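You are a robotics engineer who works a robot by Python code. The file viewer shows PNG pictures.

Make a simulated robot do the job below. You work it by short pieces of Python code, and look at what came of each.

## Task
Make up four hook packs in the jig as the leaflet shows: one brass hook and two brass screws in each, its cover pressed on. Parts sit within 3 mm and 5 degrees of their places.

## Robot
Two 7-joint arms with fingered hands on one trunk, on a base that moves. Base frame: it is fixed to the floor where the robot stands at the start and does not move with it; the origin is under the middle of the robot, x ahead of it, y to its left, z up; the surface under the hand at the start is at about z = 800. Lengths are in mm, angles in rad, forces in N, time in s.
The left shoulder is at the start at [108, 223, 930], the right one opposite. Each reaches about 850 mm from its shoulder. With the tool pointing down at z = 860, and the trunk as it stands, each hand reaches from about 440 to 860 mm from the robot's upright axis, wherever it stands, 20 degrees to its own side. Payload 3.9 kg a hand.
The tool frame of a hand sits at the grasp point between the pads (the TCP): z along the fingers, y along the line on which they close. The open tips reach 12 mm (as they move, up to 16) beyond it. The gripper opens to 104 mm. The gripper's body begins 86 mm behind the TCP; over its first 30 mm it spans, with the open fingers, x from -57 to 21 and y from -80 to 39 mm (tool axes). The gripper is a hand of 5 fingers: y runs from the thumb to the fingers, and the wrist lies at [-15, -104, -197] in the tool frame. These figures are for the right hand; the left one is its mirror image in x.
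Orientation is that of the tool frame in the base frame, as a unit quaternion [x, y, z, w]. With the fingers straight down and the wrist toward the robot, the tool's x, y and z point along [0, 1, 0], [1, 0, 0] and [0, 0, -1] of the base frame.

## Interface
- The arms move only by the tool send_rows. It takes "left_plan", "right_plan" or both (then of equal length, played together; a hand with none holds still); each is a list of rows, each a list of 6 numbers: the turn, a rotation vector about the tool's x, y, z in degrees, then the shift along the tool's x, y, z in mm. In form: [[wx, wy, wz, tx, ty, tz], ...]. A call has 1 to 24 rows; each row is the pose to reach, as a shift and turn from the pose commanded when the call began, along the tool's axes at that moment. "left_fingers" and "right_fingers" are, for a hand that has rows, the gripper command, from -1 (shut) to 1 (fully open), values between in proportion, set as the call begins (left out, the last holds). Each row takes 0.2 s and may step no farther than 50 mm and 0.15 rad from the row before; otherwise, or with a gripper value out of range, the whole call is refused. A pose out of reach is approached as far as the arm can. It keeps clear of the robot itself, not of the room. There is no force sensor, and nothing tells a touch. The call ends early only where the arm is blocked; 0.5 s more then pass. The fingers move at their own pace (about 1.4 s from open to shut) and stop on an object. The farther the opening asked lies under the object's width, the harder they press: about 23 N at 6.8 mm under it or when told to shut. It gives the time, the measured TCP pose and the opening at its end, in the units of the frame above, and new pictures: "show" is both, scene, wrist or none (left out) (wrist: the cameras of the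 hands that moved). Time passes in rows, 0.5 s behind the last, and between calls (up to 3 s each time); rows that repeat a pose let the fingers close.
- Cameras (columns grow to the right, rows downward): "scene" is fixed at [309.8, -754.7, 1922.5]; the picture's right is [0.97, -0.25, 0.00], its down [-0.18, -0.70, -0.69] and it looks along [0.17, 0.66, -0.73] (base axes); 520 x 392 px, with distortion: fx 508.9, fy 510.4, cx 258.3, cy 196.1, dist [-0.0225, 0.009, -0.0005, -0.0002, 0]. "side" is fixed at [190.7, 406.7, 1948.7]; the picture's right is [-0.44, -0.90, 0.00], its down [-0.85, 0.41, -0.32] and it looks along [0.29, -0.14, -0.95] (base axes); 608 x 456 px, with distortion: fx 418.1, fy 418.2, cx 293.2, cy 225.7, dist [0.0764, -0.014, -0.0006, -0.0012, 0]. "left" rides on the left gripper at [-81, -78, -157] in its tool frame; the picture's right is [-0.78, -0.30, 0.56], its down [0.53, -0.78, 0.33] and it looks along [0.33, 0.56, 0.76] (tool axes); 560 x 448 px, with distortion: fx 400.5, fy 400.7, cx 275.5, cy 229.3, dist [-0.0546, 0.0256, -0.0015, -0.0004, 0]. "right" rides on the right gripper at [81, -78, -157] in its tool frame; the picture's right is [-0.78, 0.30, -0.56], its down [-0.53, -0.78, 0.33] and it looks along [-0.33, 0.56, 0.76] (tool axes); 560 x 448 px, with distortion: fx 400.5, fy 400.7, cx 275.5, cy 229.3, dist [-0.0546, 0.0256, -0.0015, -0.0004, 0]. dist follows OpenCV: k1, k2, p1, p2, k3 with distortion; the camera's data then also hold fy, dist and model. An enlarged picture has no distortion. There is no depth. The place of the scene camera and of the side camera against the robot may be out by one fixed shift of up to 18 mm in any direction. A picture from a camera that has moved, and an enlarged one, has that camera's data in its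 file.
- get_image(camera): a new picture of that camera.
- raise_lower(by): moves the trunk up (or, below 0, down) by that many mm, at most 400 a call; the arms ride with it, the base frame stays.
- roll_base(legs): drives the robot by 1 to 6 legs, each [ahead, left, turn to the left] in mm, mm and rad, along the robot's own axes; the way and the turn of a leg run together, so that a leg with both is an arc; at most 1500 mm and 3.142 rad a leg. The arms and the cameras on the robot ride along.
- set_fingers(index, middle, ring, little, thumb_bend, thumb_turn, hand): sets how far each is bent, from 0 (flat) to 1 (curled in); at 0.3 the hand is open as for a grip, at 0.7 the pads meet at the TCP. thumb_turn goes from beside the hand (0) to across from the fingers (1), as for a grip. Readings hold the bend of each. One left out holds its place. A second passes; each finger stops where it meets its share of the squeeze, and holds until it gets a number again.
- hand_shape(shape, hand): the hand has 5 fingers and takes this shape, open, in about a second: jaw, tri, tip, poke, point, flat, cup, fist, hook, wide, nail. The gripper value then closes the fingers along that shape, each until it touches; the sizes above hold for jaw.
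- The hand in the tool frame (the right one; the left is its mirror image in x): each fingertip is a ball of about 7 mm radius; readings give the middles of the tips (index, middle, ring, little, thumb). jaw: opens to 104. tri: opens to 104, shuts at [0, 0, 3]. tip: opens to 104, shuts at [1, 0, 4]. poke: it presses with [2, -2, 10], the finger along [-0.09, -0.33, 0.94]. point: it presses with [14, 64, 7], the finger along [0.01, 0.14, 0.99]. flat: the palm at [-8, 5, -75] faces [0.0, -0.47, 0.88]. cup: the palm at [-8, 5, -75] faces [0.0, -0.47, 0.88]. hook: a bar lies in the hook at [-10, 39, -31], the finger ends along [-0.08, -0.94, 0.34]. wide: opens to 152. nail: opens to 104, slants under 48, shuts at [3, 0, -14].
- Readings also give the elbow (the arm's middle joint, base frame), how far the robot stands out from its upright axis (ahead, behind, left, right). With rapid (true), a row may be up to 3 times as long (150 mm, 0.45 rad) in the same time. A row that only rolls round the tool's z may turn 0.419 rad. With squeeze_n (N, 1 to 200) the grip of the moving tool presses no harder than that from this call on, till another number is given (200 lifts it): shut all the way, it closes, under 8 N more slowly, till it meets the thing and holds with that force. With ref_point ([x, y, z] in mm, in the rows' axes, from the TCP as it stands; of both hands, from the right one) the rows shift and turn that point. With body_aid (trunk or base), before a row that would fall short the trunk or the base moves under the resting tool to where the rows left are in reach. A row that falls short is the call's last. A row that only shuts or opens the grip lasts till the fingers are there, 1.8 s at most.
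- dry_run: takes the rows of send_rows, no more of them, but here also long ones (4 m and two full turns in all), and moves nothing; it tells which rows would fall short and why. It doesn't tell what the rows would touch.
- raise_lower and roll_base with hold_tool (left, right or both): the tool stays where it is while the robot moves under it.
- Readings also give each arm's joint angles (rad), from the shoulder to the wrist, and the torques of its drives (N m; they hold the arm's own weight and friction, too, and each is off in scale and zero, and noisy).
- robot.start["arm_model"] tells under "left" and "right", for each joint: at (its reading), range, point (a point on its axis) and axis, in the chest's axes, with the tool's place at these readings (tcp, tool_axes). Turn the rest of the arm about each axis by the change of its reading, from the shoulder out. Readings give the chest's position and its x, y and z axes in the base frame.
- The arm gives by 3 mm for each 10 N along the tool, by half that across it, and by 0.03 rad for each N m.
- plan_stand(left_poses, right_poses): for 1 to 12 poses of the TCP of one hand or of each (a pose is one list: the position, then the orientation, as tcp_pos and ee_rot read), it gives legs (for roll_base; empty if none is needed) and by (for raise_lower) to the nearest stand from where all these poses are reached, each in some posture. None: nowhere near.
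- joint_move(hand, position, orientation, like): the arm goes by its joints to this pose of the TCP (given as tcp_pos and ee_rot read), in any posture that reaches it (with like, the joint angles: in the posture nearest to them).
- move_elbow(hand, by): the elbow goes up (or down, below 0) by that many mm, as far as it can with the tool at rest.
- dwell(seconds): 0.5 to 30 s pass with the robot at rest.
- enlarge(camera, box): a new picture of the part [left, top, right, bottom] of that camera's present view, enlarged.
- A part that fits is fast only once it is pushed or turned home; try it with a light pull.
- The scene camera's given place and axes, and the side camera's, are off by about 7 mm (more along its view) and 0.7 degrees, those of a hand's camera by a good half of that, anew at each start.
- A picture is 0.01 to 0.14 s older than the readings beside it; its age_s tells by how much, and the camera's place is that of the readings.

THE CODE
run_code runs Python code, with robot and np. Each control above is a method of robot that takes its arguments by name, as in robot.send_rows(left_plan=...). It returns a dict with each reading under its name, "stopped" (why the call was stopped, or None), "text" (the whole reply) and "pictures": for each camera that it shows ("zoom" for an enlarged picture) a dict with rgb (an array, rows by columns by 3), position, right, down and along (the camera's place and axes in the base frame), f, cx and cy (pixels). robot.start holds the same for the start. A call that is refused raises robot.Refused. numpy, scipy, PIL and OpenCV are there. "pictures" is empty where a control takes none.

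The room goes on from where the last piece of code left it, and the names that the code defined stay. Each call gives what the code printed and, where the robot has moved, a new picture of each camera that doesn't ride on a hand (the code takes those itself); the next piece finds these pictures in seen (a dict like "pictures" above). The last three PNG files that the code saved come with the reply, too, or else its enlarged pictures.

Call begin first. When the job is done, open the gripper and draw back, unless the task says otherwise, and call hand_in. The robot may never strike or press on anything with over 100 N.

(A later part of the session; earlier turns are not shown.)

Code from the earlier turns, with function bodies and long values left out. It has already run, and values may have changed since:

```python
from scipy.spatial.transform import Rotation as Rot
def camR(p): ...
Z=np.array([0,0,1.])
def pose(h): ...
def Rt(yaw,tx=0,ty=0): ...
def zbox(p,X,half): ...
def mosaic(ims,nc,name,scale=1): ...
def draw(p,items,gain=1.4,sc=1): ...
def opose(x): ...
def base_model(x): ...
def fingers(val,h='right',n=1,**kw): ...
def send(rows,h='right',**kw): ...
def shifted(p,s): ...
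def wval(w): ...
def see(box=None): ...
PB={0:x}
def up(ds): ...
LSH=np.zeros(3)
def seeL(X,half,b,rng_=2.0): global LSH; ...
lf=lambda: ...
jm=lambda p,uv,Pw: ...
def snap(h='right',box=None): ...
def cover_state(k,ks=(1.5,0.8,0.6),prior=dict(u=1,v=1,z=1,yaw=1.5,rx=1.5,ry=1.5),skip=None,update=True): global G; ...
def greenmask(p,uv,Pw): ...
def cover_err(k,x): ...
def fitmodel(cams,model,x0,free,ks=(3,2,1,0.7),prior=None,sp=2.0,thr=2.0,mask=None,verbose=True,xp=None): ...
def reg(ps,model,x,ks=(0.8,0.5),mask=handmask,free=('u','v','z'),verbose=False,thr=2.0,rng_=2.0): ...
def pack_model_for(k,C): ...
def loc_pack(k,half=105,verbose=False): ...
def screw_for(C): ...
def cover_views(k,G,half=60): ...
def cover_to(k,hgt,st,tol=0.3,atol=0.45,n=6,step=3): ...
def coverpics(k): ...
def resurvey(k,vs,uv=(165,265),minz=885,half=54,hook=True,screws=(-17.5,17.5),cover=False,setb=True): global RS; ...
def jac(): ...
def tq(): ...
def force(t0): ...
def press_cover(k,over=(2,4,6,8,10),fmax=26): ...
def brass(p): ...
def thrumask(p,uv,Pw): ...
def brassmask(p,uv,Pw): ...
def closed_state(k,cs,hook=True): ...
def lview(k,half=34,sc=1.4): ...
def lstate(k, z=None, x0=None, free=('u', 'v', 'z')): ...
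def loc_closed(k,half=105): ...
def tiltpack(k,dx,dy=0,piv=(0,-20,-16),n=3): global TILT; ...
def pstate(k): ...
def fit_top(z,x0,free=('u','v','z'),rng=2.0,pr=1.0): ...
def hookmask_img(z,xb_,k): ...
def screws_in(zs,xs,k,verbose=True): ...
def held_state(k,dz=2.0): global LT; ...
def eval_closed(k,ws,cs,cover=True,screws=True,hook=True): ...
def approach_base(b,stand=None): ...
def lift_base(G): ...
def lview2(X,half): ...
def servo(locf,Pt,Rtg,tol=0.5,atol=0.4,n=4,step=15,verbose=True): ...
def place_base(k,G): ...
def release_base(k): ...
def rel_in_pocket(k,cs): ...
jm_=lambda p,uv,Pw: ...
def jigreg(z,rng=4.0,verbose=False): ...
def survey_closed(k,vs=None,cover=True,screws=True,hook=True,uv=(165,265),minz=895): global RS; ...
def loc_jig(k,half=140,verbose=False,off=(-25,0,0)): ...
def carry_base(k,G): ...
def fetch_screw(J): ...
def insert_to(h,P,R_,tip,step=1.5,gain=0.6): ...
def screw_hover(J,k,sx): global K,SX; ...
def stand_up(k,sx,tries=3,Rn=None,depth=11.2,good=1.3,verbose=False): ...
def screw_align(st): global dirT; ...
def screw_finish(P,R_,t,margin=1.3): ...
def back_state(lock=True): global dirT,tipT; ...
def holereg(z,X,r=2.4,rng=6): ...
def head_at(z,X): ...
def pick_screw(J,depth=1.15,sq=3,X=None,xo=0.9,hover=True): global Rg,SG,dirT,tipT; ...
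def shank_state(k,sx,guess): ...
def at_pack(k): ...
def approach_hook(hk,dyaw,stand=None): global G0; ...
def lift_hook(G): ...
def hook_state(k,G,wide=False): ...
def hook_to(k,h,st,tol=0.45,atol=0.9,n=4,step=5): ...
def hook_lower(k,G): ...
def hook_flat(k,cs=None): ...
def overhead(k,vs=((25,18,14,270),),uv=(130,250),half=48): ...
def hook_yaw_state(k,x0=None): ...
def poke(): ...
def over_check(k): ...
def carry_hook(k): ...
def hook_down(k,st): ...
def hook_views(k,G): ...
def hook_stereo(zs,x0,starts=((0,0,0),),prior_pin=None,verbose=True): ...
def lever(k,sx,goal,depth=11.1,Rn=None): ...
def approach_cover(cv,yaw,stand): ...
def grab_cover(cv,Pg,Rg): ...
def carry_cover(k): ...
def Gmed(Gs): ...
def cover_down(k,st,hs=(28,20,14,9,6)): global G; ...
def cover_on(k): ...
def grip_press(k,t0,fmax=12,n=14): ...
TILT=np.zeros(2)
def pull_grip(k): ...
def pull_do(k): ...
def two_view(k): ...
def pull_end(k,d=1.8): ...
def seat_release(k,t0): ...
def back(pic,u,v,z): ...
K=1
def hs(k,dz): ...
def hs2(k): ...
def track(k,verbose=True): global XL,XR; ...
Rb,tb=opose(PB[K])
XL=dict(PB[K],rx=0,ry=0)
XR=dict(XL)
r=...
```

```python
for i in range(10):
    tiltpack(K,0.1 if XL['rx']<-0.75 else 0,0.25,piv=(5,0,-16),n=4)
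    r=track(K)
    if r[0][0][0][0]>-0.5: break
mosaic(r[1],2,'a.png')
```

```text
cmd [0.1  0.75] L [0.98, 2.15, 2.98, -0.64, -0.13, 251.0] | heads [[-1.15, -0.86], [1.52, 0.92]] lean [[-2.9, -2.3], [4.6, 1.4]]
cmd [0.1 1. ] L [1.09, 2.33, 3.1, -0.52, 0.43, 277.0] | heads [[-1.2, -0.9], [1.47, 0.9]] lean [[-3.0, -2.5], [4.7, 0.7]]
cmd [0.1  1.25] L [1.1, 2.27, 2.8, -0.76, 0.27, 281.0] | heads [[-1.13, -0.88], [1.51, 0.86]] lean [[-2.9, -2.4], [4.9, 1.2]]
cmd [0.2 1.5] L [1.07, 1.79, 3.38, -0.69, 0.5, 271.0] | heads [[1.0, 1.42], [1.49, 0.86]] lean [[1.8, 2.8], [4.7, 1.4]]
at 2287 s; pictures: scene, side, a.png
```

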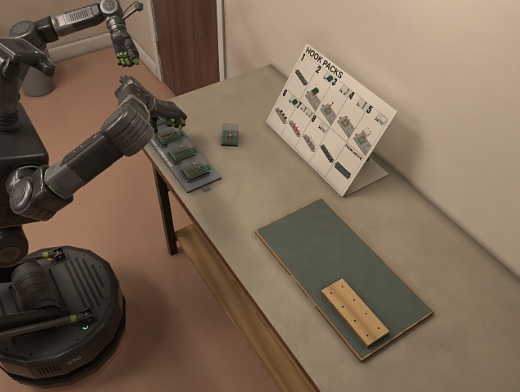

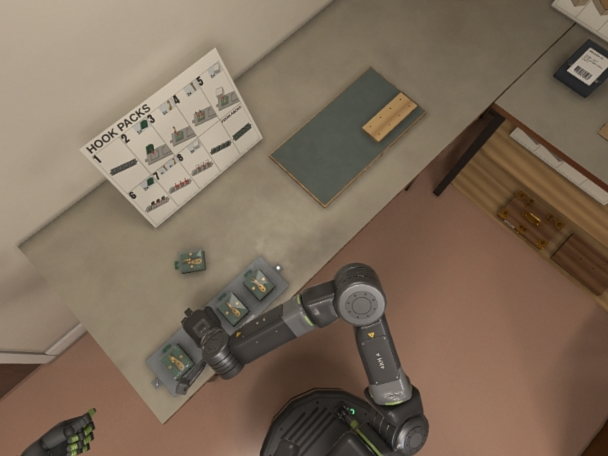

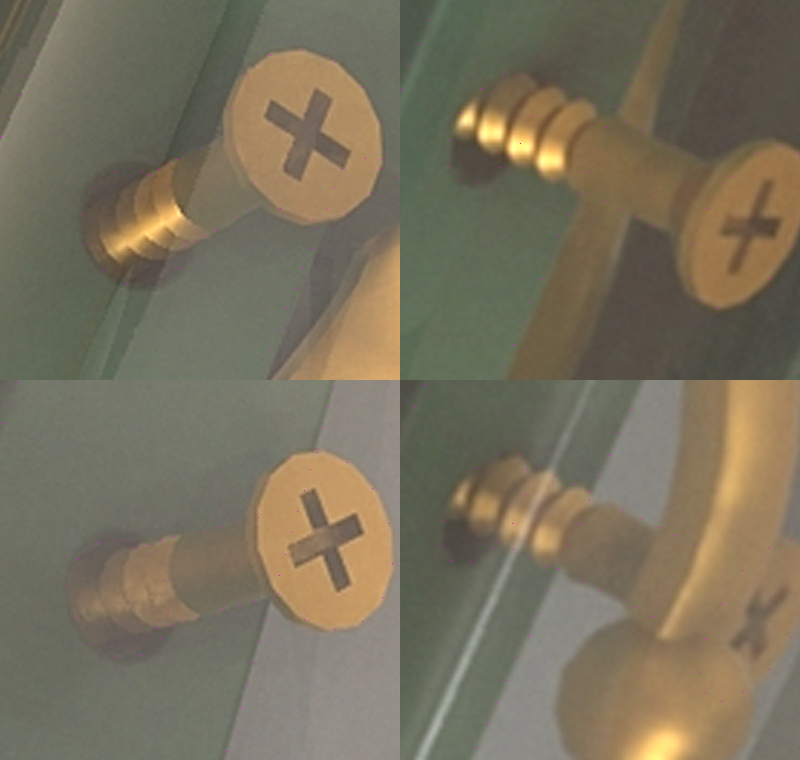

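```python
def Lup(r): return abs(r[0][0][0][1]-0.0)<0.7
for i in range(4):
    tiltpack(K,0.17,0,piv=(0,0,-16),n=4); r=track(K)
    if r[0][0][0][1]<0.9: break
else:
    for i in range(8):
        tiltpack(K,0.1,-0.15,piv=(0,0,-16),n=4); r=track(K)
        if r[0][0][0][1]<0.9 or r[0][0][0][0]<0: break
mosaic(r[1],2,'a.png')
```

```text
cmd [0.37 1.5 ] L [1.21, 2.0, 3.37, -0.77, 0.31, 272.0] | heads [[1.01, 1.4], [1.49, 0.86]] lean [[1.9, 2.9], [4.8, 1.3]]
cmd [0.54 1.5 ] L [1.05, 2.36, 2.99, -0.28, -0.45, 275.0] | heads [[1.0, 1.42], [1.48, 0.91]] lean [[1.9, 3.0], [4.8, 1.5]]
cmd [0.71 1.5 ] L [0.9, 1.5, 3.36, -0.63, 0.06, 270.0] | heads [[1.02, 1.26], [1.47, 0.9]] lean [[1.9, 2.9], [3.9, 1.6]]
cmd [0.88 1.5 ] L [1.0, 1.95, 3.24, -0.39, -0.23, 275.0] | heads [[1.03, 1.4], [1.49, 0.88]] lean [[2.0, 2.9], [4.7, 1.5]]
cmd [0.98 1.35] L [0.94, 2.13, 2.62, 0.05, -0.77, 263.0] | heads [[1.03, 1.38], [1.51, 0.89]] lean [[2.1, 3.0], [4.9, 1.7]]
cmd [1.08 1.2 ] L [0.76, 2.02, 2.56, -0.06, -0.51, 269.0] | heads [[1.0, 1.46], [1.48, 0.88]] lean [[1.9, 2.9], [4.6, 1.5]]
cmd [1.18 1.05] L [0.79, 1.57, 2.71, -0.25, -0.56, 261.0] | heads [[0.89, 1.43], [1.46, 0.88]] lean [[1.7, 2.5], [4.1, 1.1]]
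cmd [1.28 0.9 ] L [0.93, 1.9, 3.02, -0.34, -0.56, 275.0] | heads [[0.96, 1.41], [1.45, 0.88]] lean [[1.9, 2.8], [4.4, 1.4]]
cmd [1.38 0.75] L [0.65, 1.52, 2.87, 0.06, -0.09, 271.0] | heads [[0.99, 1.19], [1.4, 0.91]] lean [[1.8, 2.5], [4.2, 1.3]]
cmd [1.48 0.6 ] L [0.67, 1.81, 2.57, 0.52, 0.21, 271.0] | heads [[0.94, 1.52], [1.46, 0.82]] lean [[1.9, 2.9], [4.4, 1.5]]
cmd [1.58 0.45] L [0.6, 1.56, 2.5, 0.45, 0.1, 254.0] | heads [[0.94, 1.52], [1.46, 0.84]] lean [[1.9, 2.8], [4.3, 1.4]]
cmd [1.68 0.3 ] L [0.35, 1.97, 3.18, 0.89, -0.82, 269.0] | heads [[0.85, 1.66], [1.5, 0.75]] lean [[1.6, 2.6], [4.3, 1.6]]
at 2302 s; pictures: scene, side, a.png
```

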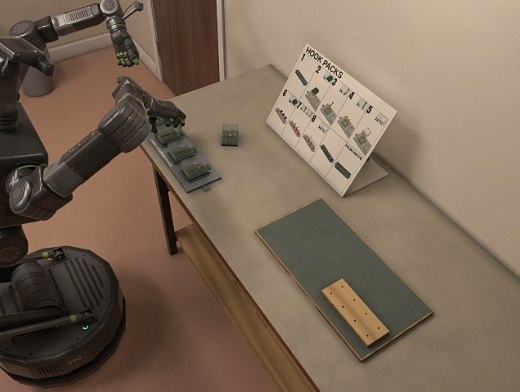

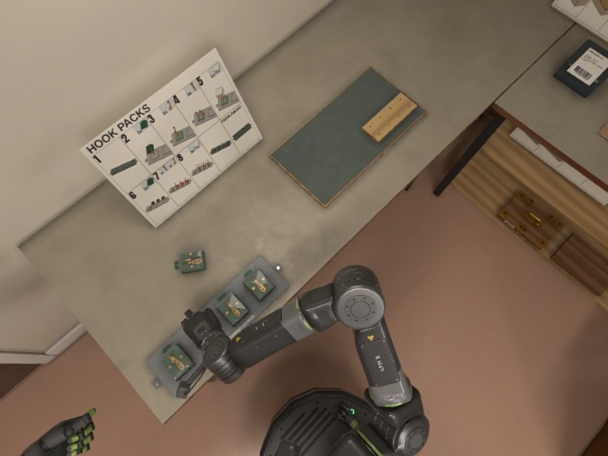

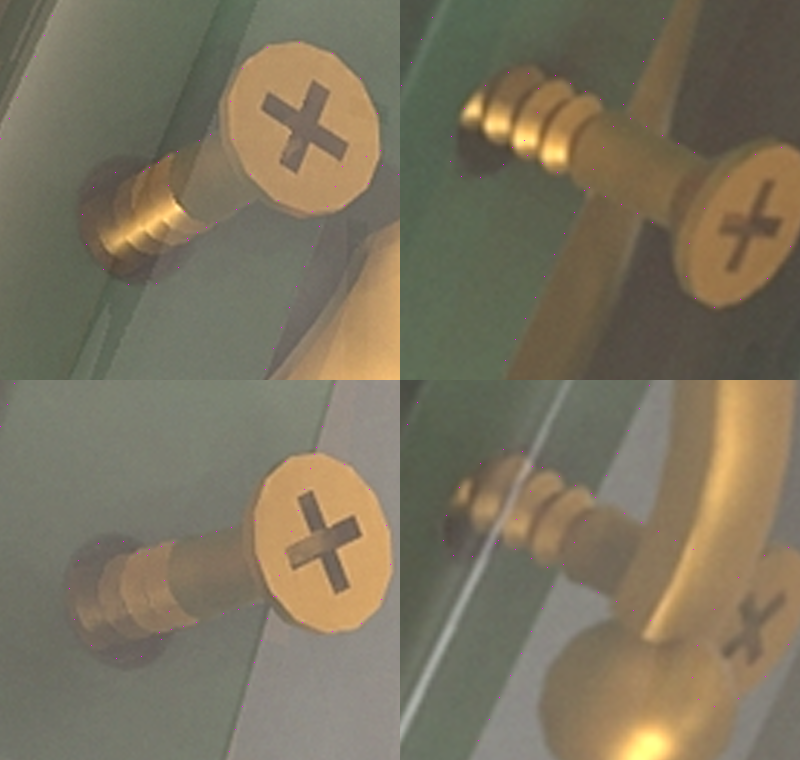

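```python
for i in range(8):
    tiltpack(K,0.07,-0.12,piv=(0,0,-16),n=4); r=track(K)
    if r[0][0][0][1]<0.9 or r[0][0][0][0]<0.2: break
mosaic(r[1],2,'a.png')
```

```text
cmd [1.75 0.18] L [0.55, 1.83, 2.8, 0.68, -0.69, 270.0] | heads [[0.85, 1.51], [1.45, 0.85]] lean [[1.5, 2.5], [3.9, 1.8]]
cmd [1.82 0.06] L [0.55, 1.86, 2.8, 0.62, -0.67, 269.0] | heads [[0.88, 1.52], [1.44, 0.86]] lean [[1.7, 2.7], [4.1, 1.7]]
cmd [ 1.89 -0.06] L [0.39, 2.47, 2.69, 1.08, -1.02, 269.0] | heads [[-1.24, 1.6], [1.46, 0.74]] lean [[-3.0, 2.8], [4.2, 1.5]]
at 2306 s; pictures: scene, side, a.png
```

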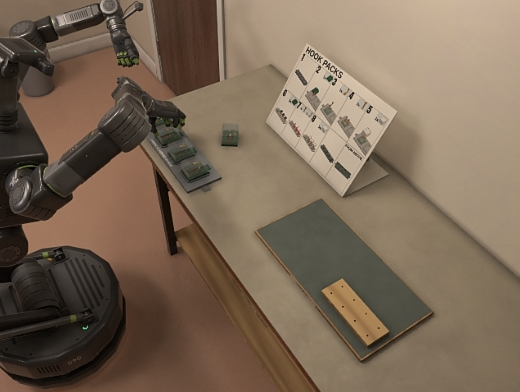

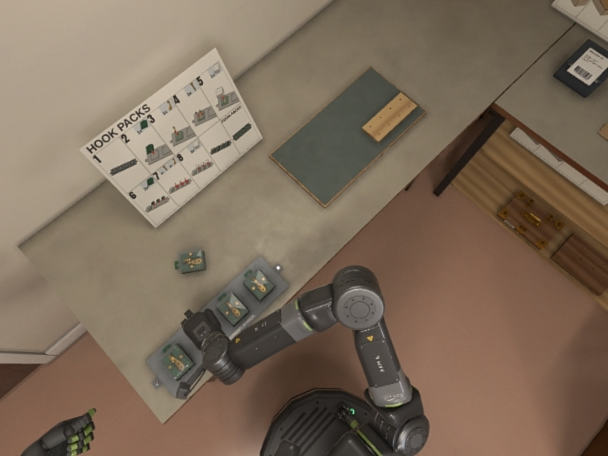

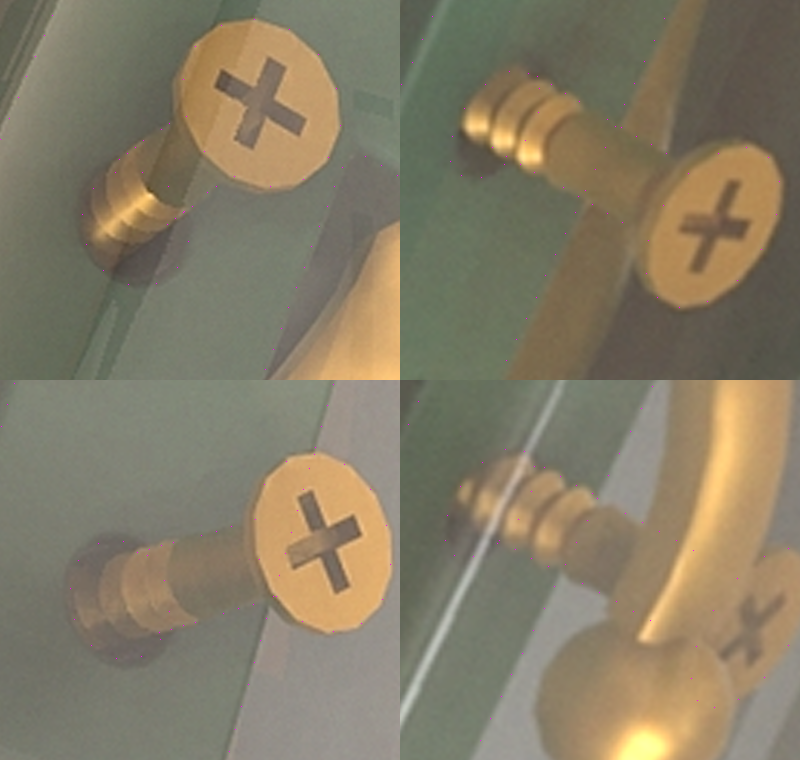

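```python
for i in range(12):
    tiltpack(K,0.1,0.27,piv=(12,-12,-16),n=3)
    if i<3: continue
    r=track(K)
    if r[0][0][0][1]<0.9 or r[0][0][0][0]>0.2: break
mosaic(r[1],2,'a.png')
```

```text
cmd [2.29 1.02] L [0.48, 1.66, 2.67, 1.09, -0.14, 271.0] | heads [[-1.21, 1.53], [1.45, 0.71]] lean [[-3.0, 2.7], [4.4, 1.0]]
cmd [2.39 1.29] L [0.39, 1.13, 2.84, 0.83, -0.85, 273.0] | heads [[-1.12, 1.43], [1.46, 0.72]] lean [[-3.0, 2.7], [3.4, 1.5]]
cmd [2.49 1.56] L [0.16, 1.77, 2.94, 1.77, 0.22, 271.0] | heads [[-1.24, 1.61], [1.44, -1.32]] lean [[-3.2, 2.6], [4.6, -5.5]]
cmd [2.59 1.83] L [0.18, 1.98, 3.04, 1.79, 0.19, 257.0] | heads [[-1.22, 1.62], [1.44, -1.33]] lean [[-3.2, 2.6], [4.3, -4.0]]
cmd [2.69 2.1 ] L [0.24, 1.27, 3.61, 2.04, 0.46, 273.0] | heads [[-1.15, -0.76], [1.48, -1.36]] lean [[-2.9, -2.9], [4.1, -3.5]]
at 2315 s; pictures: scene, side, a.png
```

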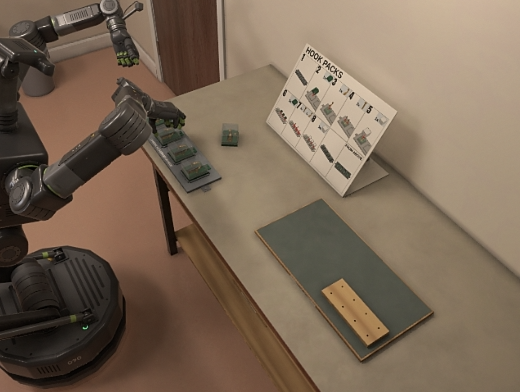

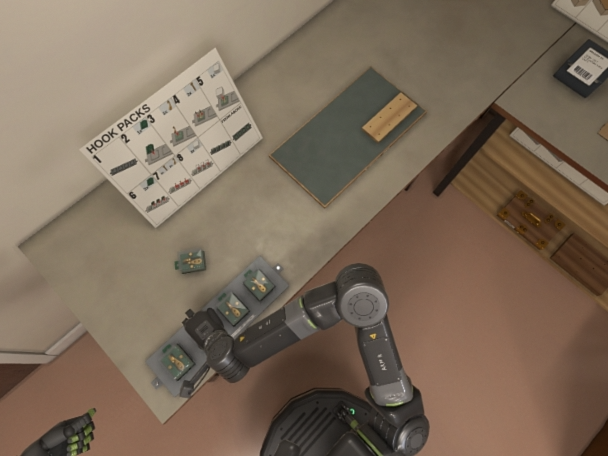

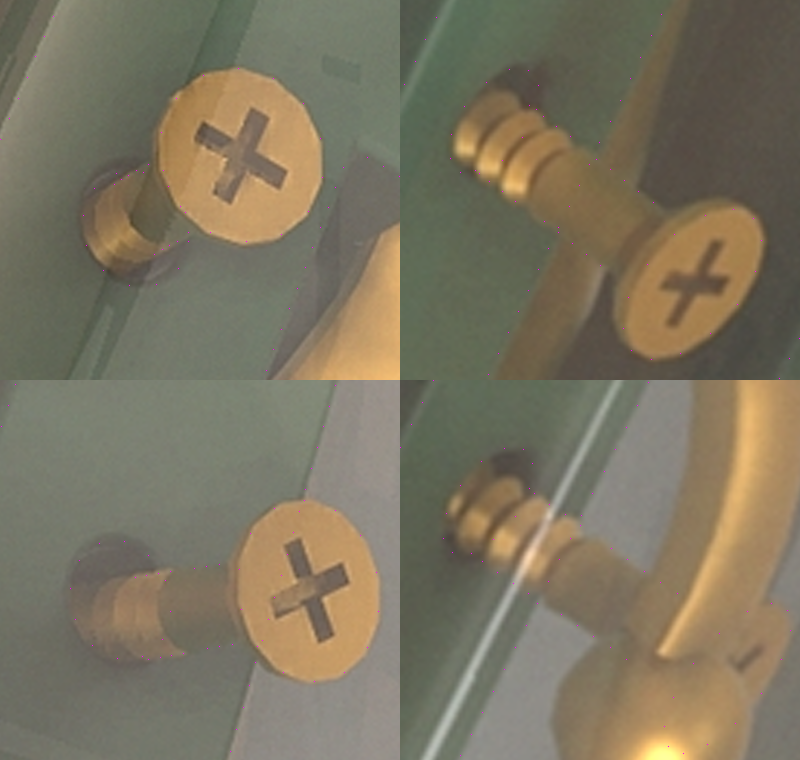

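```python
LP=[]
def lview_fix(k,half=34):
    Rb,tb=opose(PB[k]); pl=snap('left'); pl=shifted(pl,camR(pl).T@LSH); zl=snap('left',zbox(pl,tb+Z*4,half)); zl=shifted(zl,camR(zl).T@LSH)
    Rc=camR(pl).T; P=np.array(pl['position'])
    if len(LP)<12 and not any(np.allclose(P,q[1]) for q in LP): LP.append((Rc,P))
    Rm=Rot.from_matrix([q[0] for q in LP]).mean().as_matrix(); Pm=np.mean([q[1] for q in LP],0); M=Rm@Rc.T
    y=dict(zl); y['position']=Pm+M@(np.array(zl['position'])-P)
    for a in('right','down','along'): y[a]=M@np.array(zl[a])
    y['_noise']=np.degrees(Rb.T@Rot.from_matrix(M).as_rotvec()); return y
def track(k,verbose=True):
    global XL,XR
    Rb,tb=opose(PB[k]); zl=lview_fix(k); p=see(); zr=see(zbox(p,tb+Z*5,50))
    c=[fit_top(zl,dict(XL,ry=XL.get('ry',0)+d,z=XL['z']+dz),('u','v','z','rx','ry')) for d,dz in((0,0),(1,0.5),(-1,0.5))]
    XL=max(c,key=lambda x:x['_n'])
    for it in range(2): XL=fitmodel([zl],base_model,XL,['u','v','z','rx','ry'],ks=(0.5,0.4),mask=thrumask,thr=1.2,sp=1,verbose=False,prior=dict(u=1,v=1,z=1,rx=2,ry=2,yaw=1))
    XR=fit_top(zr,dict(XR,rx=XL['rx'],ry=XL['ry']),('u','v','z'),rng=3)
    res,ims=screws_in([zr,zl],[XR,XL],k,verbose=False)
    tr=np.degrees(Rb.T@Rot.from_matrix(pose('right')[1]@Rt(PB[k]['yaw'],0,0).T).as_rotvec())
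    print('cmd',TILT.round(2),'hand',tr.round(2),'L',[round(float(XL[a]-PB[k].get(a,0)),2) for a in('u','v','z','rx','ry','_n')],'nz',zl['_noise'].round(2),'| heads',[q[0][:2].round(2).tolist() for q in res])
    return res,ims
print(np.linalg.det(camR(snap('left'))))
r=track(K)
for i in range(6):
    tiltpack(K,-0.3,-0.1,piv=(0,0,-16),n=3); r=track(K)
mosaic(r[1],2,'a.png')
```

```text
0.9999999999999999
cmd [2.69 2.1 ] hand [ 2.68  2.36 -0.32] L [0.19, 1.15, 3.53, 2.03, 0.46, 276.0] nz [-0.  0.  0.] | heads [[-1.16, -0.76], [1.48, -1.36]]
cmd [2.39 2.  ] hand [ 2.68  2.36 -0.32] L [0.63, 1.47, 3.26, 1.98, 0.53, 278.0] nz [-0.  0. -0.] | heads [[-1.14, -0.77], [1.46, -1.37]]
cmd [2.09 1.9 ] hand [ 1.76  2.26 -0.16] L [0.17, 1.16, 3.69, 1.24, 0.16, 264.0] nz [ 0. -0. -0.] | heads [[-1.26, -0.74], [1.45, -1.34]]
cmd [1.79 1.8 ] hand [ 1.76  2.26 -0.16] L [0.05, 0.99, 3.38, 1.2, 0.19, 275.0] nz [ 0. -0.  0.] | heads [[-1.23, -0.74], [1.46, -1.36]]
cmd [1.49 1.7 ] hand [ 1.32  2.08 -0.16] L [0.6, 0.97, 3.24, 0.61, -0.47, 267.0] nz [ 0. -0. -0.] | heads [[-1.08, -1.17], [1.43, -1.23]]
cmd [1.19 1.6 ] hand [ 1.24  1.6  -0.16] L [0.45, 1.0, 2.71, 0.55, -0.56, 275.0] nz [ 0.  0. -0.] | heads [[-1.18, -0.86], [1.45, -1.39]]
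cmd [0.89 1.5 ] hand [ 0.72  1.93 -0.26] L [0.77, 1.23, 3.76, -0.19, -0.75, 263.0] nz [-0.  0.  0.] | heads [[-1.13, -0.88], [1.49, -1.32]]
at 2322 s; pictures: scene, side, a.png
```

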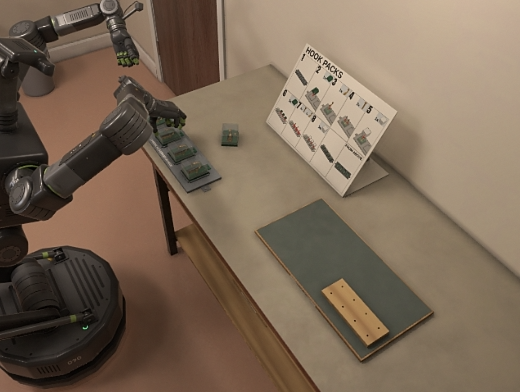

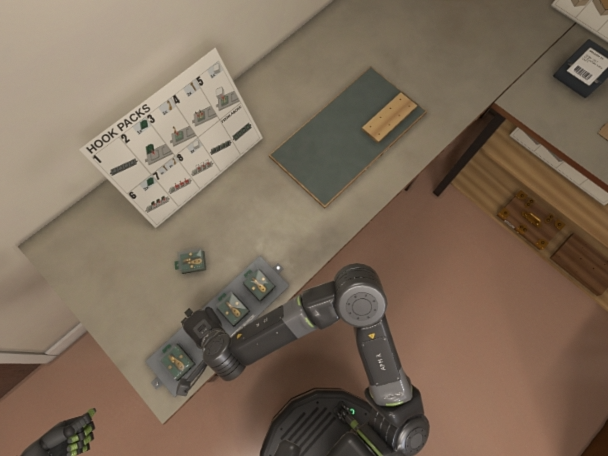

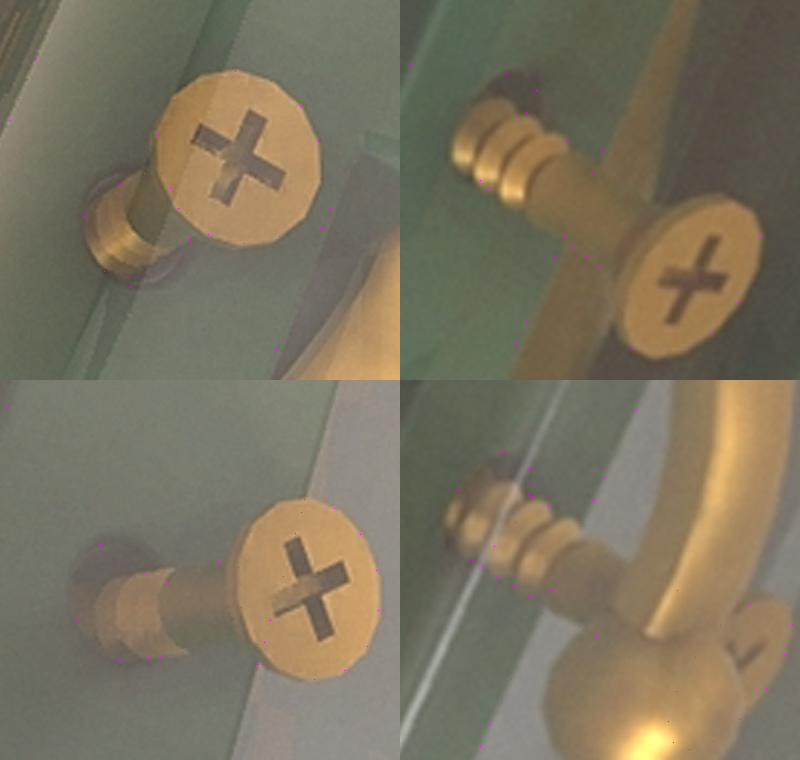

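```python
LIFT=2.2
def clear(t):
    rx,ry=np.radians(t); return max(27*abs(ry)+33*abs(rx),11.6*abs(ry)-51*rx)
def step_tilt(k,d,est,dx=0.0,n=3,gap=0.6):
    global LIFT,TILT
    Rb,tb=opose(PB[k]); want=max(clear(est+d)+gap,0); dz=float(np.clip(want-LIFT,-0.35,0.45)); LIFT+=dz
    P,R_=pose('right'); Rr=Rot.from_rotvec(Rb@np.radians([*d,0])).as_matrix(); c=tb+Rb@np.array([0,0,-14+LIFT])
    P1=c+Rr@(P-c)+Rb@np.array([dx,0,dz]); rv=np.degrees(R_.T@(Rb@np.radians([*d,0]))); dd=R_.T@(P1-P)
    send([[*map(float,rv*f),*map(float,dd*f)] for f in list(np.linspace(0,1,n+1)[1:])+[1,1]]); TILT+=d
EST=np.array([0.0,-0.5])
def settilt(k,tgt,stop=lambda h:False,step=0.35,nmax=14,n=3,gap=0.6,dx=0.0):
    global EST,r
    tgt=np.array(tgt,float)
    for i in range(nmax):
        e=tgt-EST; m=np.hypot(*e)
        if m<0.12: return False
        d=e*min(1,step/m); step_tilt(k,d,EST,n=n,gap=gap,dx=dx); r=track(k)
        EST=EST+d
        if XL['_n']>235: EST=EST+0.45*(np.array([XL['rx'],XL['ry']])-EST)
        print('      est',EST.round(2),'lift %.1f'%LIFT)
        if stop([q[0][:2] for q in r[0]]): return True
    return False
hit=settilt(K,(-3.4,-1.5),stop=lambda h:h[1][1]>0,step=0.45); print(hit)
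mosaic(r[1],2,'a.png')
```

```text
cmd [0.46 1.37] hand [ 0.72  1.93 -0.26] L [0.81, 0.98, 3.31, -0.43, -0.52, 255.0] nz [-0.  0. -0.] | heads [[-1.07, -0.96], [1.5, -1.29]]
      est [-0.43 -0.58] lift 1.9
cmd [0.03 1.24] hand [-0.25  1.52 -0.32] L [0.74, 2.51, 2.62, -0.37, -0.13, 275.0] nz [0.   0.   0.01] | heads [[-1.19, -0.77], [1.45, -1.39]]
      est [-0.64 -0.45] lift 1.5
cmd [-0.39  1.08] hand [-0.31  1.61 -0.26] L [0.87, 2.32, 3.02, -0.84, -0.57, 259.0] nz [-0.01  0.   -0.01] | heads [[-1.25, -0.73], [1.47, -1.44]]
      est [-0.96 -0.59] lift 1.7
cmd [-0.81  0.92] hand [-1.1   1.33 -0.26] L [1.5, 2.61, 3.71, -1.6, -0.81, 268.0] nz [-0.01 -0.    0.  ] | heads [[-1.25, 1.52], [1.52, -1.31]]
      est [-1.48 -0.78] lift 2.0
cmd [-1.24  0.76] hand [-1.1   1.33 -0.26] L [1.57, 3.15, 4.21, -1.7, -0.67, 274.0] nz [ 0. -0.  0.] | heads [[-1.2, 1.46], [1.48, -1.36]]
      est [-1.81 -0.81] lift 2.4
cmd [-1.65  0.59] hand [-1.56  0.99 -0.16] L [1.45, 2.48, 4.34, -2.27, -0.72, 267.0] nz [-0.01 -0.   -0.  ] | heads [[-1.15, 1.46], [1.48, -1.41]]
      est [-2.24 -0.87] lift 2.8
cmd [-2.04  0.37] hand [-2.28  0.62 -0.16] L [1.66, 2.4, 5.16, -2.83, -1.11, 273.0] nz [ 0.01 -0.   -0.01] | heads [[-1.25, 1.52], [1.51, -1.36]]
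      est [-2.72 -1.1 ] lift 3.2
cmd [-2.43  0.14] hand [-2.28  0.62 -0.16] L [1.94, 2.96, 5.63, -3.04, -1.27, 265.0] nz [-0.  0. -0.] | heads [[-1.16, 1.32], [1.47, -1.33]]
      est [-3.08 -1.3 ] lift 3.6
cmd [-2.75 -0.06] hand [-2.64 -0.07 -0.16] L [2.07, 2.35, 5.42, -3.13, -1.15, 238.0] nz [ 0. -0. -0.] | heads [[-1.13, 1.27], [1.48, -1.26]]
      est [-3.28 -1.34] lift 3.9
cmd [-2.87 -0.22] hand [-2.54  0.   -0.  ] L [2.29, 3.16, 6.25, -3.55, -1.45, 267.0] nz [-0. -0.  0.] | heads [[-1.17, 1.31], [1.4, 0.76]]
      est [-3.47 -1.48] lift 3.9
True
at 2334 s; pictures: scene, side, a.png
```

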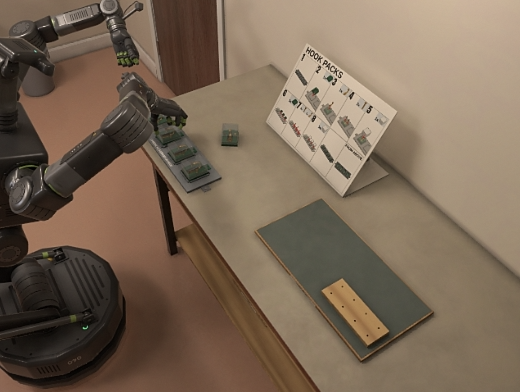

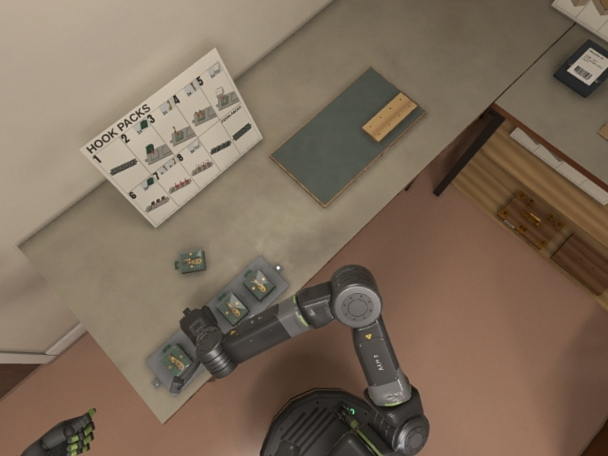

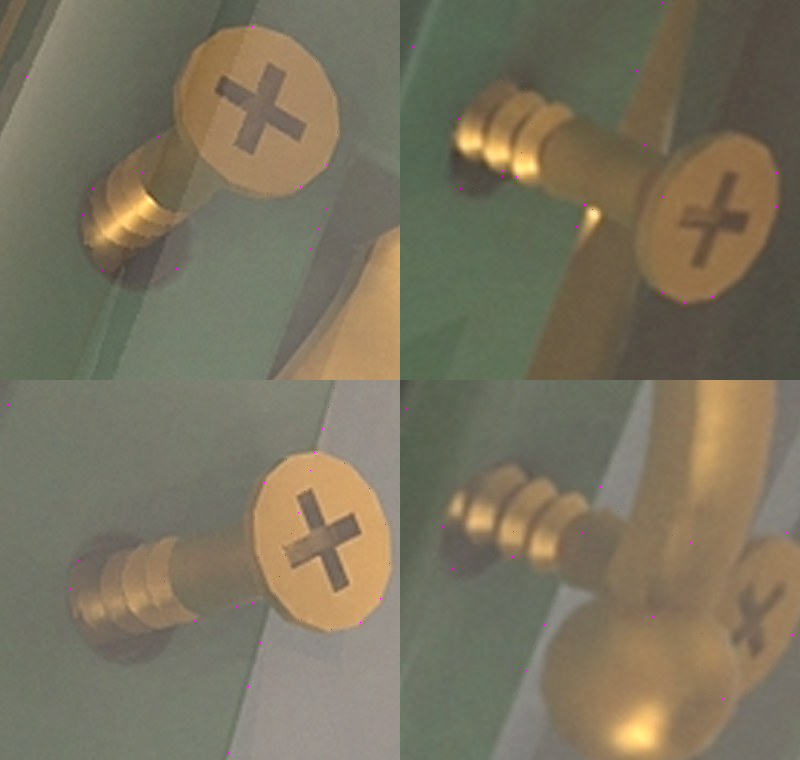

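```python
hit=settilt(K,(-0.3,0.6),step=0.6,dx=0.08)
hit=settilt(K,(0.6,1.25),step=0.4,stop=lambda h:h[0][1]<0.8 or h[0][0]>0 or h[1][1]<0); print(hit)
if not hit:
    hit=settilt(K,(1.45,1.3),step=0.25,stop=lambda h:h[0][1]<0.8 or h[0][0]>0 or h[1][1]<0); print(hit)
mosaic(r[1],2,'a.png')
```

```text
cmd [-2.37  0.11] hand [-2.4   0.39 -0.16] L [2.01, 3.4, 5.73, -2.93, -0.78, 269.0] nz [ 0.   -0.01 -0.01] | heads [[-1.21, 1.41], [1.51, 0.7]]
      est [-2.95 -0.98] lift 3.6
cmd [-1.86  0.42] hand [-2.23  0.94 -0.  ] L [1.39, 3.17, 5.49, -2.67, -0.87, 253.0] nz [ 0.  0. -0.] | heads [[-1.23, 1.46], [1.53, 0.72]]
      est [-2.54 -0.76] lift 3.2
cmd [-1.35  0.73] hand [-1.63  1.08 -0.16] L [1.73, 2.42, 4.74, -2.34, -0.35, 266.0] nz [-0.  0. -0.] | heads [[-1.2, 1.39], [1.52, 0.7]]
      est [-2.17 -0.41] lift 2.9
cmd [-0.82  1.01] hand [-1.35  1.29 -0.  ] L [1.67, 2.79, 4.5, -1.72, -0.03, 273.0] nz [ 0. -0. -0.] | heads [[-1.17, 1.44], [1.53, 0.72]]
      est [-1.67 -0.08] lift 2.5
cmd [-0.28  1.28] hand [-0.51  1.89 -0.16] L [1.38, 1.78, 3.27, -1.2, -0.02, 274.0] nz [-0.01 -0.    0.01] | heads [[-1.1, 1.39], [1.51, 0.77]]
      est [-1.17  0.09] lift 2.2
cmd [0.24 1.58] hand [ 0.22  1.85 -0.16] L [0.67, 0.87, 2.39, -0.45, -0.13, 254.0] nz [ 0.01 -0.    0.  ] | heads [[-1.1, 1.5], [1.52, 0.72]]
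      est [-0.56  0.16] lift 1.8
cmd [0.5  2.03] hand [ 0.46  2.31 -0.  ] L [0.58, -0.05, 1.79, -0.32, 0.4, 278.0] nz [-0.    0.   -0.01] | heads [[-1.04, 1.43], [1.55, 0.71]]
      est [-0.31  0.51] lift 1.5
cmd [0.81 2.28] hand [ 0.57  2.53 -0.  ] L [0.56, -0.28, 1.67, -0.2, 0.55, 268.0] nz [ 0.    0.   -0.01] | heads [[-0.99, 1.39], [1.55, 0.73]]
      est [-0.09  0.67] lift 1.1
cmd [1.11 2.54] hand [ 0.81  2.99 -0.  ] L [0.29, 0.2, 1.9, 0.12, 0.99, 276.0] nz [0.   0.   0.01] | heads [[-0.97, 1.38], [1.55, 0.75]]
      est [0.17 0.95] lift 1.2
cmd [1.44 2.76] hand [ 1.32  3.07 -0.07] L [0.51, 0.05, 1.71, 0.2, 0.79, 273.0] nz [-0.01  0.01 -0.01] | heads [[-1.02, 1.39], [1.53, 0.77]]
      est [0.37 1.01] lift 1.4
cmd [1.67 3.01] hand [ 1.41  3.14 -0.  ] L [0.54, 0.14, 1.66, 0.19, 0.69, 270.0] nz [-0.   -0.    0.01] | heads [[-1.02, 1.38], [1.53, 0.78]]
      est [0.42 1.  ] lift 1.5
cmd [1.86 3.26] hand [1.72 3.5  0.09] L [0.23, 0.12, 1.94, 0.55, 0.73, 259.0] nz [ 0.01 -0.   -0.  ] | heads [[1.09, 1.34], [1.55, 0.76]]
      est [0.58 1.01] lift 1.5
True
at 2347 s; pictures: scene, side, a.png
```

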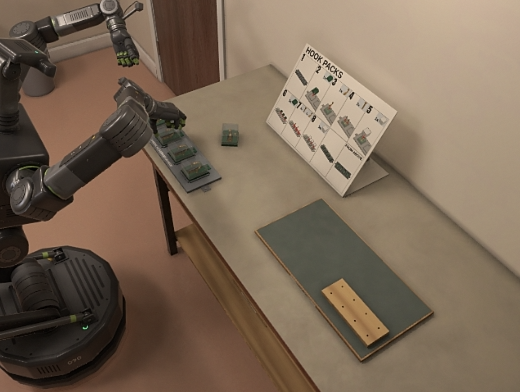

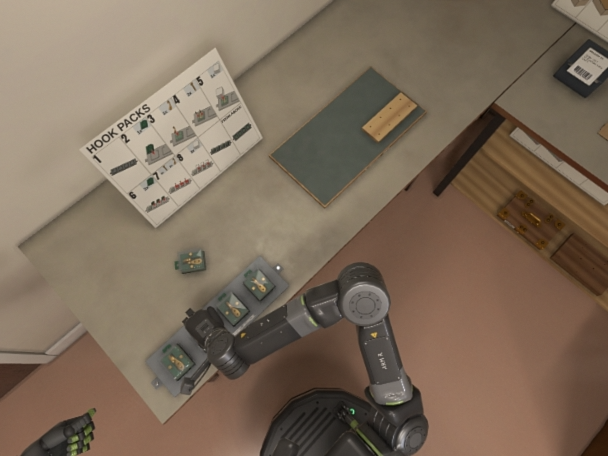

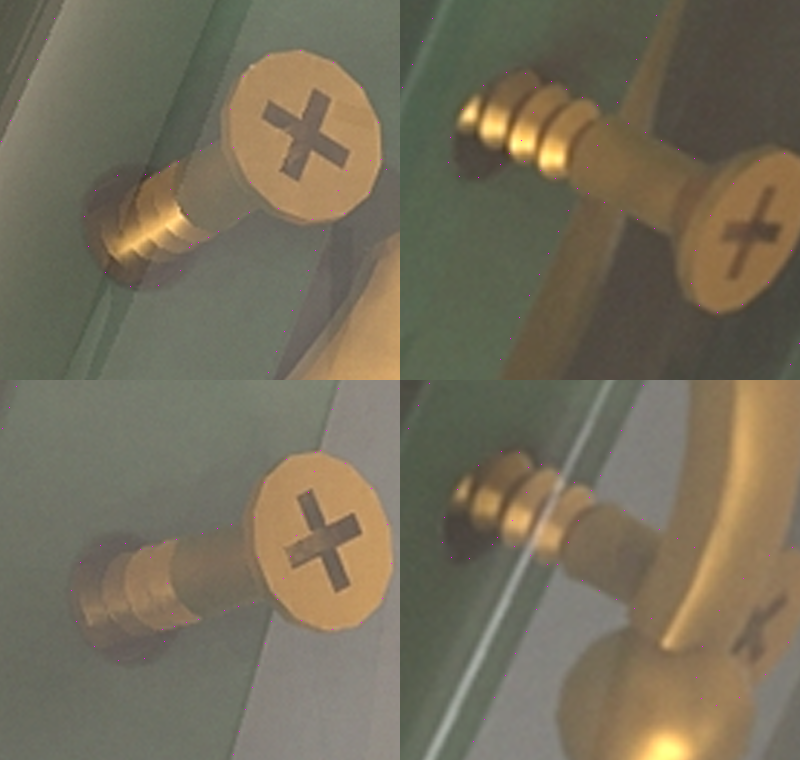

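```python
def simscrew(th,lo,hi,tau,mu,rr,c,Tend=1.2,dt=0.002):
    th=th.copy(); w=np.zeros_like(th)
    for t in np.arange(0,Tend,dt):
        m=np.linalg.norm(th,axis=1,keepdims=True)+1e-9
        w+=dt*(490*(th+tau(t)-np.minimum(1.6*m,rr[:,None])*th/m)-c[:,None]*w)
        nxt=th+w*dt; pen=np.clip(nxt,lo,hi)-nxt; J=pen/dt; w+=J
        for a in(0,1):
            f=mu*abs(J[:,1-a]); w[:,a]-=np.clip(w[:,a],-f,f)
        th=np.clip(th+w*dt,lo,hi)
    return th
rng=np.random.default_rng(0); N=300
mu=rng.uniform(0.22,0.38,N); rr=rng.uniform(2.25,2.6,N); cc=rng.uniform(1,12,N); err=rng.normal(0,1,(N,2))*[0.35,0.25]
Llo=np.array([-3.2,-2.0]);Lhi=np.array([1.7,3.6]);Rlo=np.array([-0.6,-4.2]);Rhi=np.array([5,1.3])
def trial(a,b,Tr=0.3):
    a=np.array(a);b=np.array(b)
    def tau(t):
        if t<0.5: return (a+err)*min(t/0.3,1)
        f=np.clip((t-0.5)/Tr,0,1); f=f*f*(3-2*f); return a+err+(b-a)*f
    L=simscrew(np.tile([-3.2,3.6],(N,1)),Llo,Lhi,tau,mu,rr,cc,Tend=1.4); R=simscrew(np.tile([5.,1.3],(N,1)),Rlo,Rhi,tau,mu,rr,cc,Tend=1.4)
    return np.mean((L[:,1]<0.5)&(R[:,1]>0)),np.mean(R[:,1]<=0)
out=[]
for a in [(0.8,-1.0),(1.1,-1.2),(1.0,-1.5)]:
    for b in [(1.8,-2.0),(2.5,-2.0),(2.5,-2.3),(3.2,-2.2),(3.2,-2.5),(4,-2.4),(4,-2.8)]:
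        print(a,b,np.round(trial(a,b),2))
```

```text
(0.8, -1.0) (1.8, -2.0) [0.41 0.44]
(0.8, -1.0) (2.5, -2.0) [0.55 0.25]
(0.8, -1.0) (2.5, -2.3) [0.41 0.54]
(0.8, -1.0) (3.2, -2.2) [0.52 0.26]
(0.8, -1.0) (3.2, -2.5) [0.42 0.52]
(0.8, -1.0) (4, -2.4) [0.5  0.25]
(0.8, -1.0) (4, -2.8) [0.39 0.56]
(1.1, -1.2) (1.8, -2.0) [0.41 0.44]
(1.1, -1.2) (2.5, -2.0) [0.53 0.25]
(1.1, -1.2) (2.5, -2.3) [0.4  0.54]
(1.1, -1.2) (3.2, -2.2) [0.5  0.26]
(1.1, -1.2) (3.2, -2.5) [0.41 0.52]
(1.1, -1.2) (4, -2.4) [0.49 0.25]
(1.1, -1.2) (4, -2.8) [0.38 0.56]
(1.0, -1.5) (1.8, -2.0) [0.41 0.44]
(1.0, -1.5) (2.5, -2.0) [0.55 0.26]
(1.0, -1.5) (2.5, -2.3) [0.41 0.54]
(1.0, -1.5) (3.2, -2.2) [0.55 0.27]
(1.0, -1.5) (3.2, -2.5) [0.42 0.52]
(1.0, -1.5) (4, -2.4) [0.56 0.26]
(1.0, -1.5) (4, -2.8) [0.4  0.56]
at 2347 s; pictures: none, as the robot has not moved
```

```python
zl=lview_fix(K,52); mosaic([draw(zl,[base_model(XL)],gain=1.7,sc=2)],1,'a.png')
```

```text
at 2347 s; pictures: a.png
```

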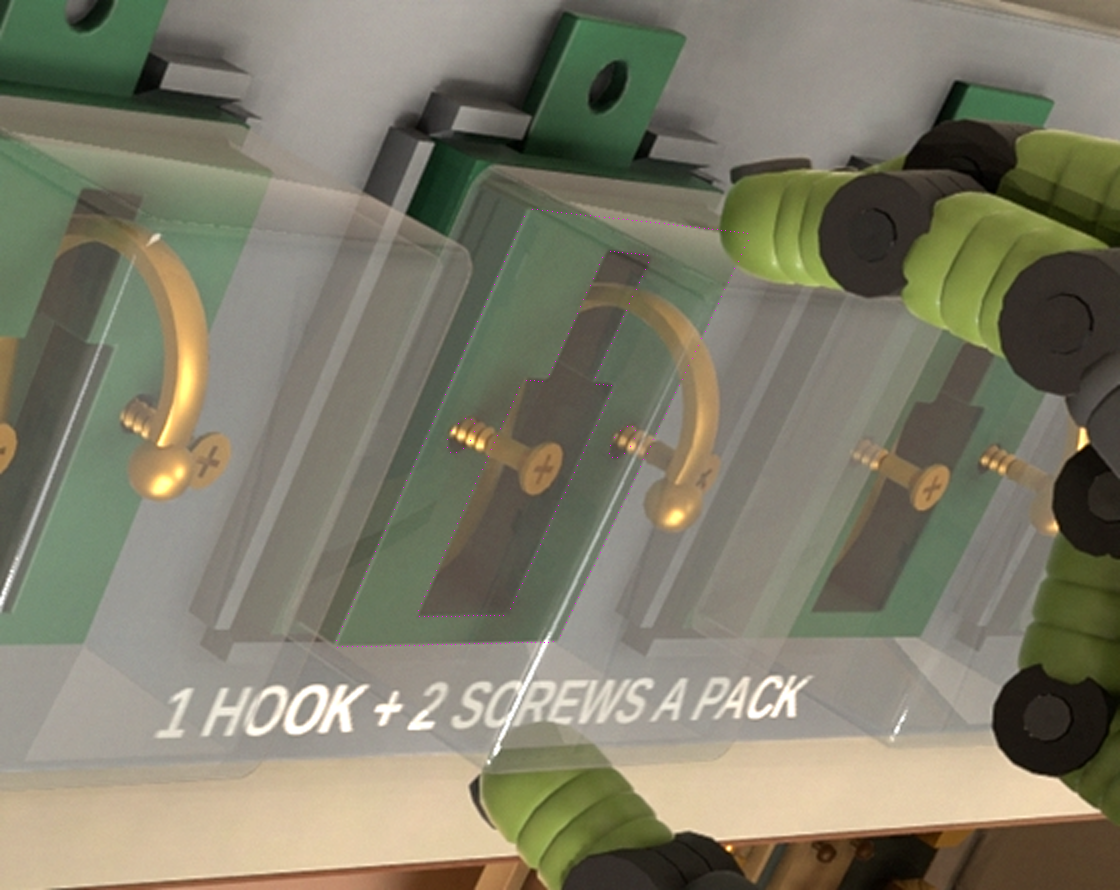

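```python
step_tilt(K,np.array([-0.3,-0.6]),EST,gap=0.0); step_tilt(K,np.array([-0.3,-0.6]),np.array([0.3,0.6]),gap=0.0)
up([-x for x in np.linspace(0,1.2,6)[1:]]+[-1.2]); r=track(K)
fingers(wval(61.5),n=3,squeeze_n=3); fingers(wval(66),n=4,squeeze_n=3); fingers(wval(80),n=4)
r=track(K)
up((2,5,10,18,30,45,60))
r_=survey_closed(K,cover=False,hook=False); print(PB[K])
a=pull_grip(K); Rb,tb=opose(PB[K]); seeL(tb+Z*8,42,PB[K],rng_=5); seeL(tb+Z*8,42,PB[K],rng_=5)
fingers(wval(61.5),n=6,squeeze_n=3); fingers(wval(61.5),n=3,squeeze_n=14)
TILT[:]=0; LP.clear(); XL=dict(PB[K],rx=0,ry=0); XR=dict(XL); r=track(K)
mosaic(r[1],2,'a.png')
```

```text
cmd [1.26 2.06] hand [ 1.28  2.34 -0.32] L [0.61, 0.42, 1.29, 0.18, -0.13, 280.0] nz [-0.01  0.   -0.01] | heads [[1.09, 1.41], [1.54, 0.68]]
cmd [1.26 2.06] hand [ 1.19  2.27 -0.42] L [0.46, 0.26, 1.18, 0.15, -0.15, 288.0] nz [-0.  0. -0.] | heads [[1.1, 1.36], [1.5, 0.76]]
base in pocket [ 0.81  0.78 -0.09] yaw 0.00 tilt -0.00 -0.01 [222, 310, 234]
  screw -17.5 head [ 1.01  1.21 12.2 ] lean [2.  2.7] = 3.4 tip [0.17 0.07] heads [[1.1, 1.2], [1.0, 1.4], [0.8, 1.2]]
  screw 17.5 head [ 1.41  0.53 12.26] lean [4.5 0.4] = 4.5 tip [-0.48  0.38] heads [[1.6, 0.7], [1.4, 0.8], [1.4, 0.5]]
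{'u': np.float64(515.1407993213435), 'v': np.float64(436.96508600040335), 'z': np.float64(825.9944310886116), 'yaw': 0.3823509046070556}
shift [ 0.202 -0.547 -0.264]
servo it 2 err [ 0.095  0.141 -0.43 ] [ 0.147 -0.108  0.242] shift [ 0.734 -0.64   0.271]
err [-0.14   0.096 -0.43 ]
base {'u': np.float64(0.63), 'v': np.float64(1.6), 'z': np.float64(1.23)} 286 heads [[1.27, 1.23], [1.4, 0.66]]
cmd [0. 0.] hand [0.09 0.07 0.17] L [0.89, 2.38, 1.92, -0.08, -0.13, 269.0] nz [ 0. -0. -0.] | heads [[1.03, 1.3], [1.48, 0.74]]
at 2376 s; pictures: scene, side, a.png
```

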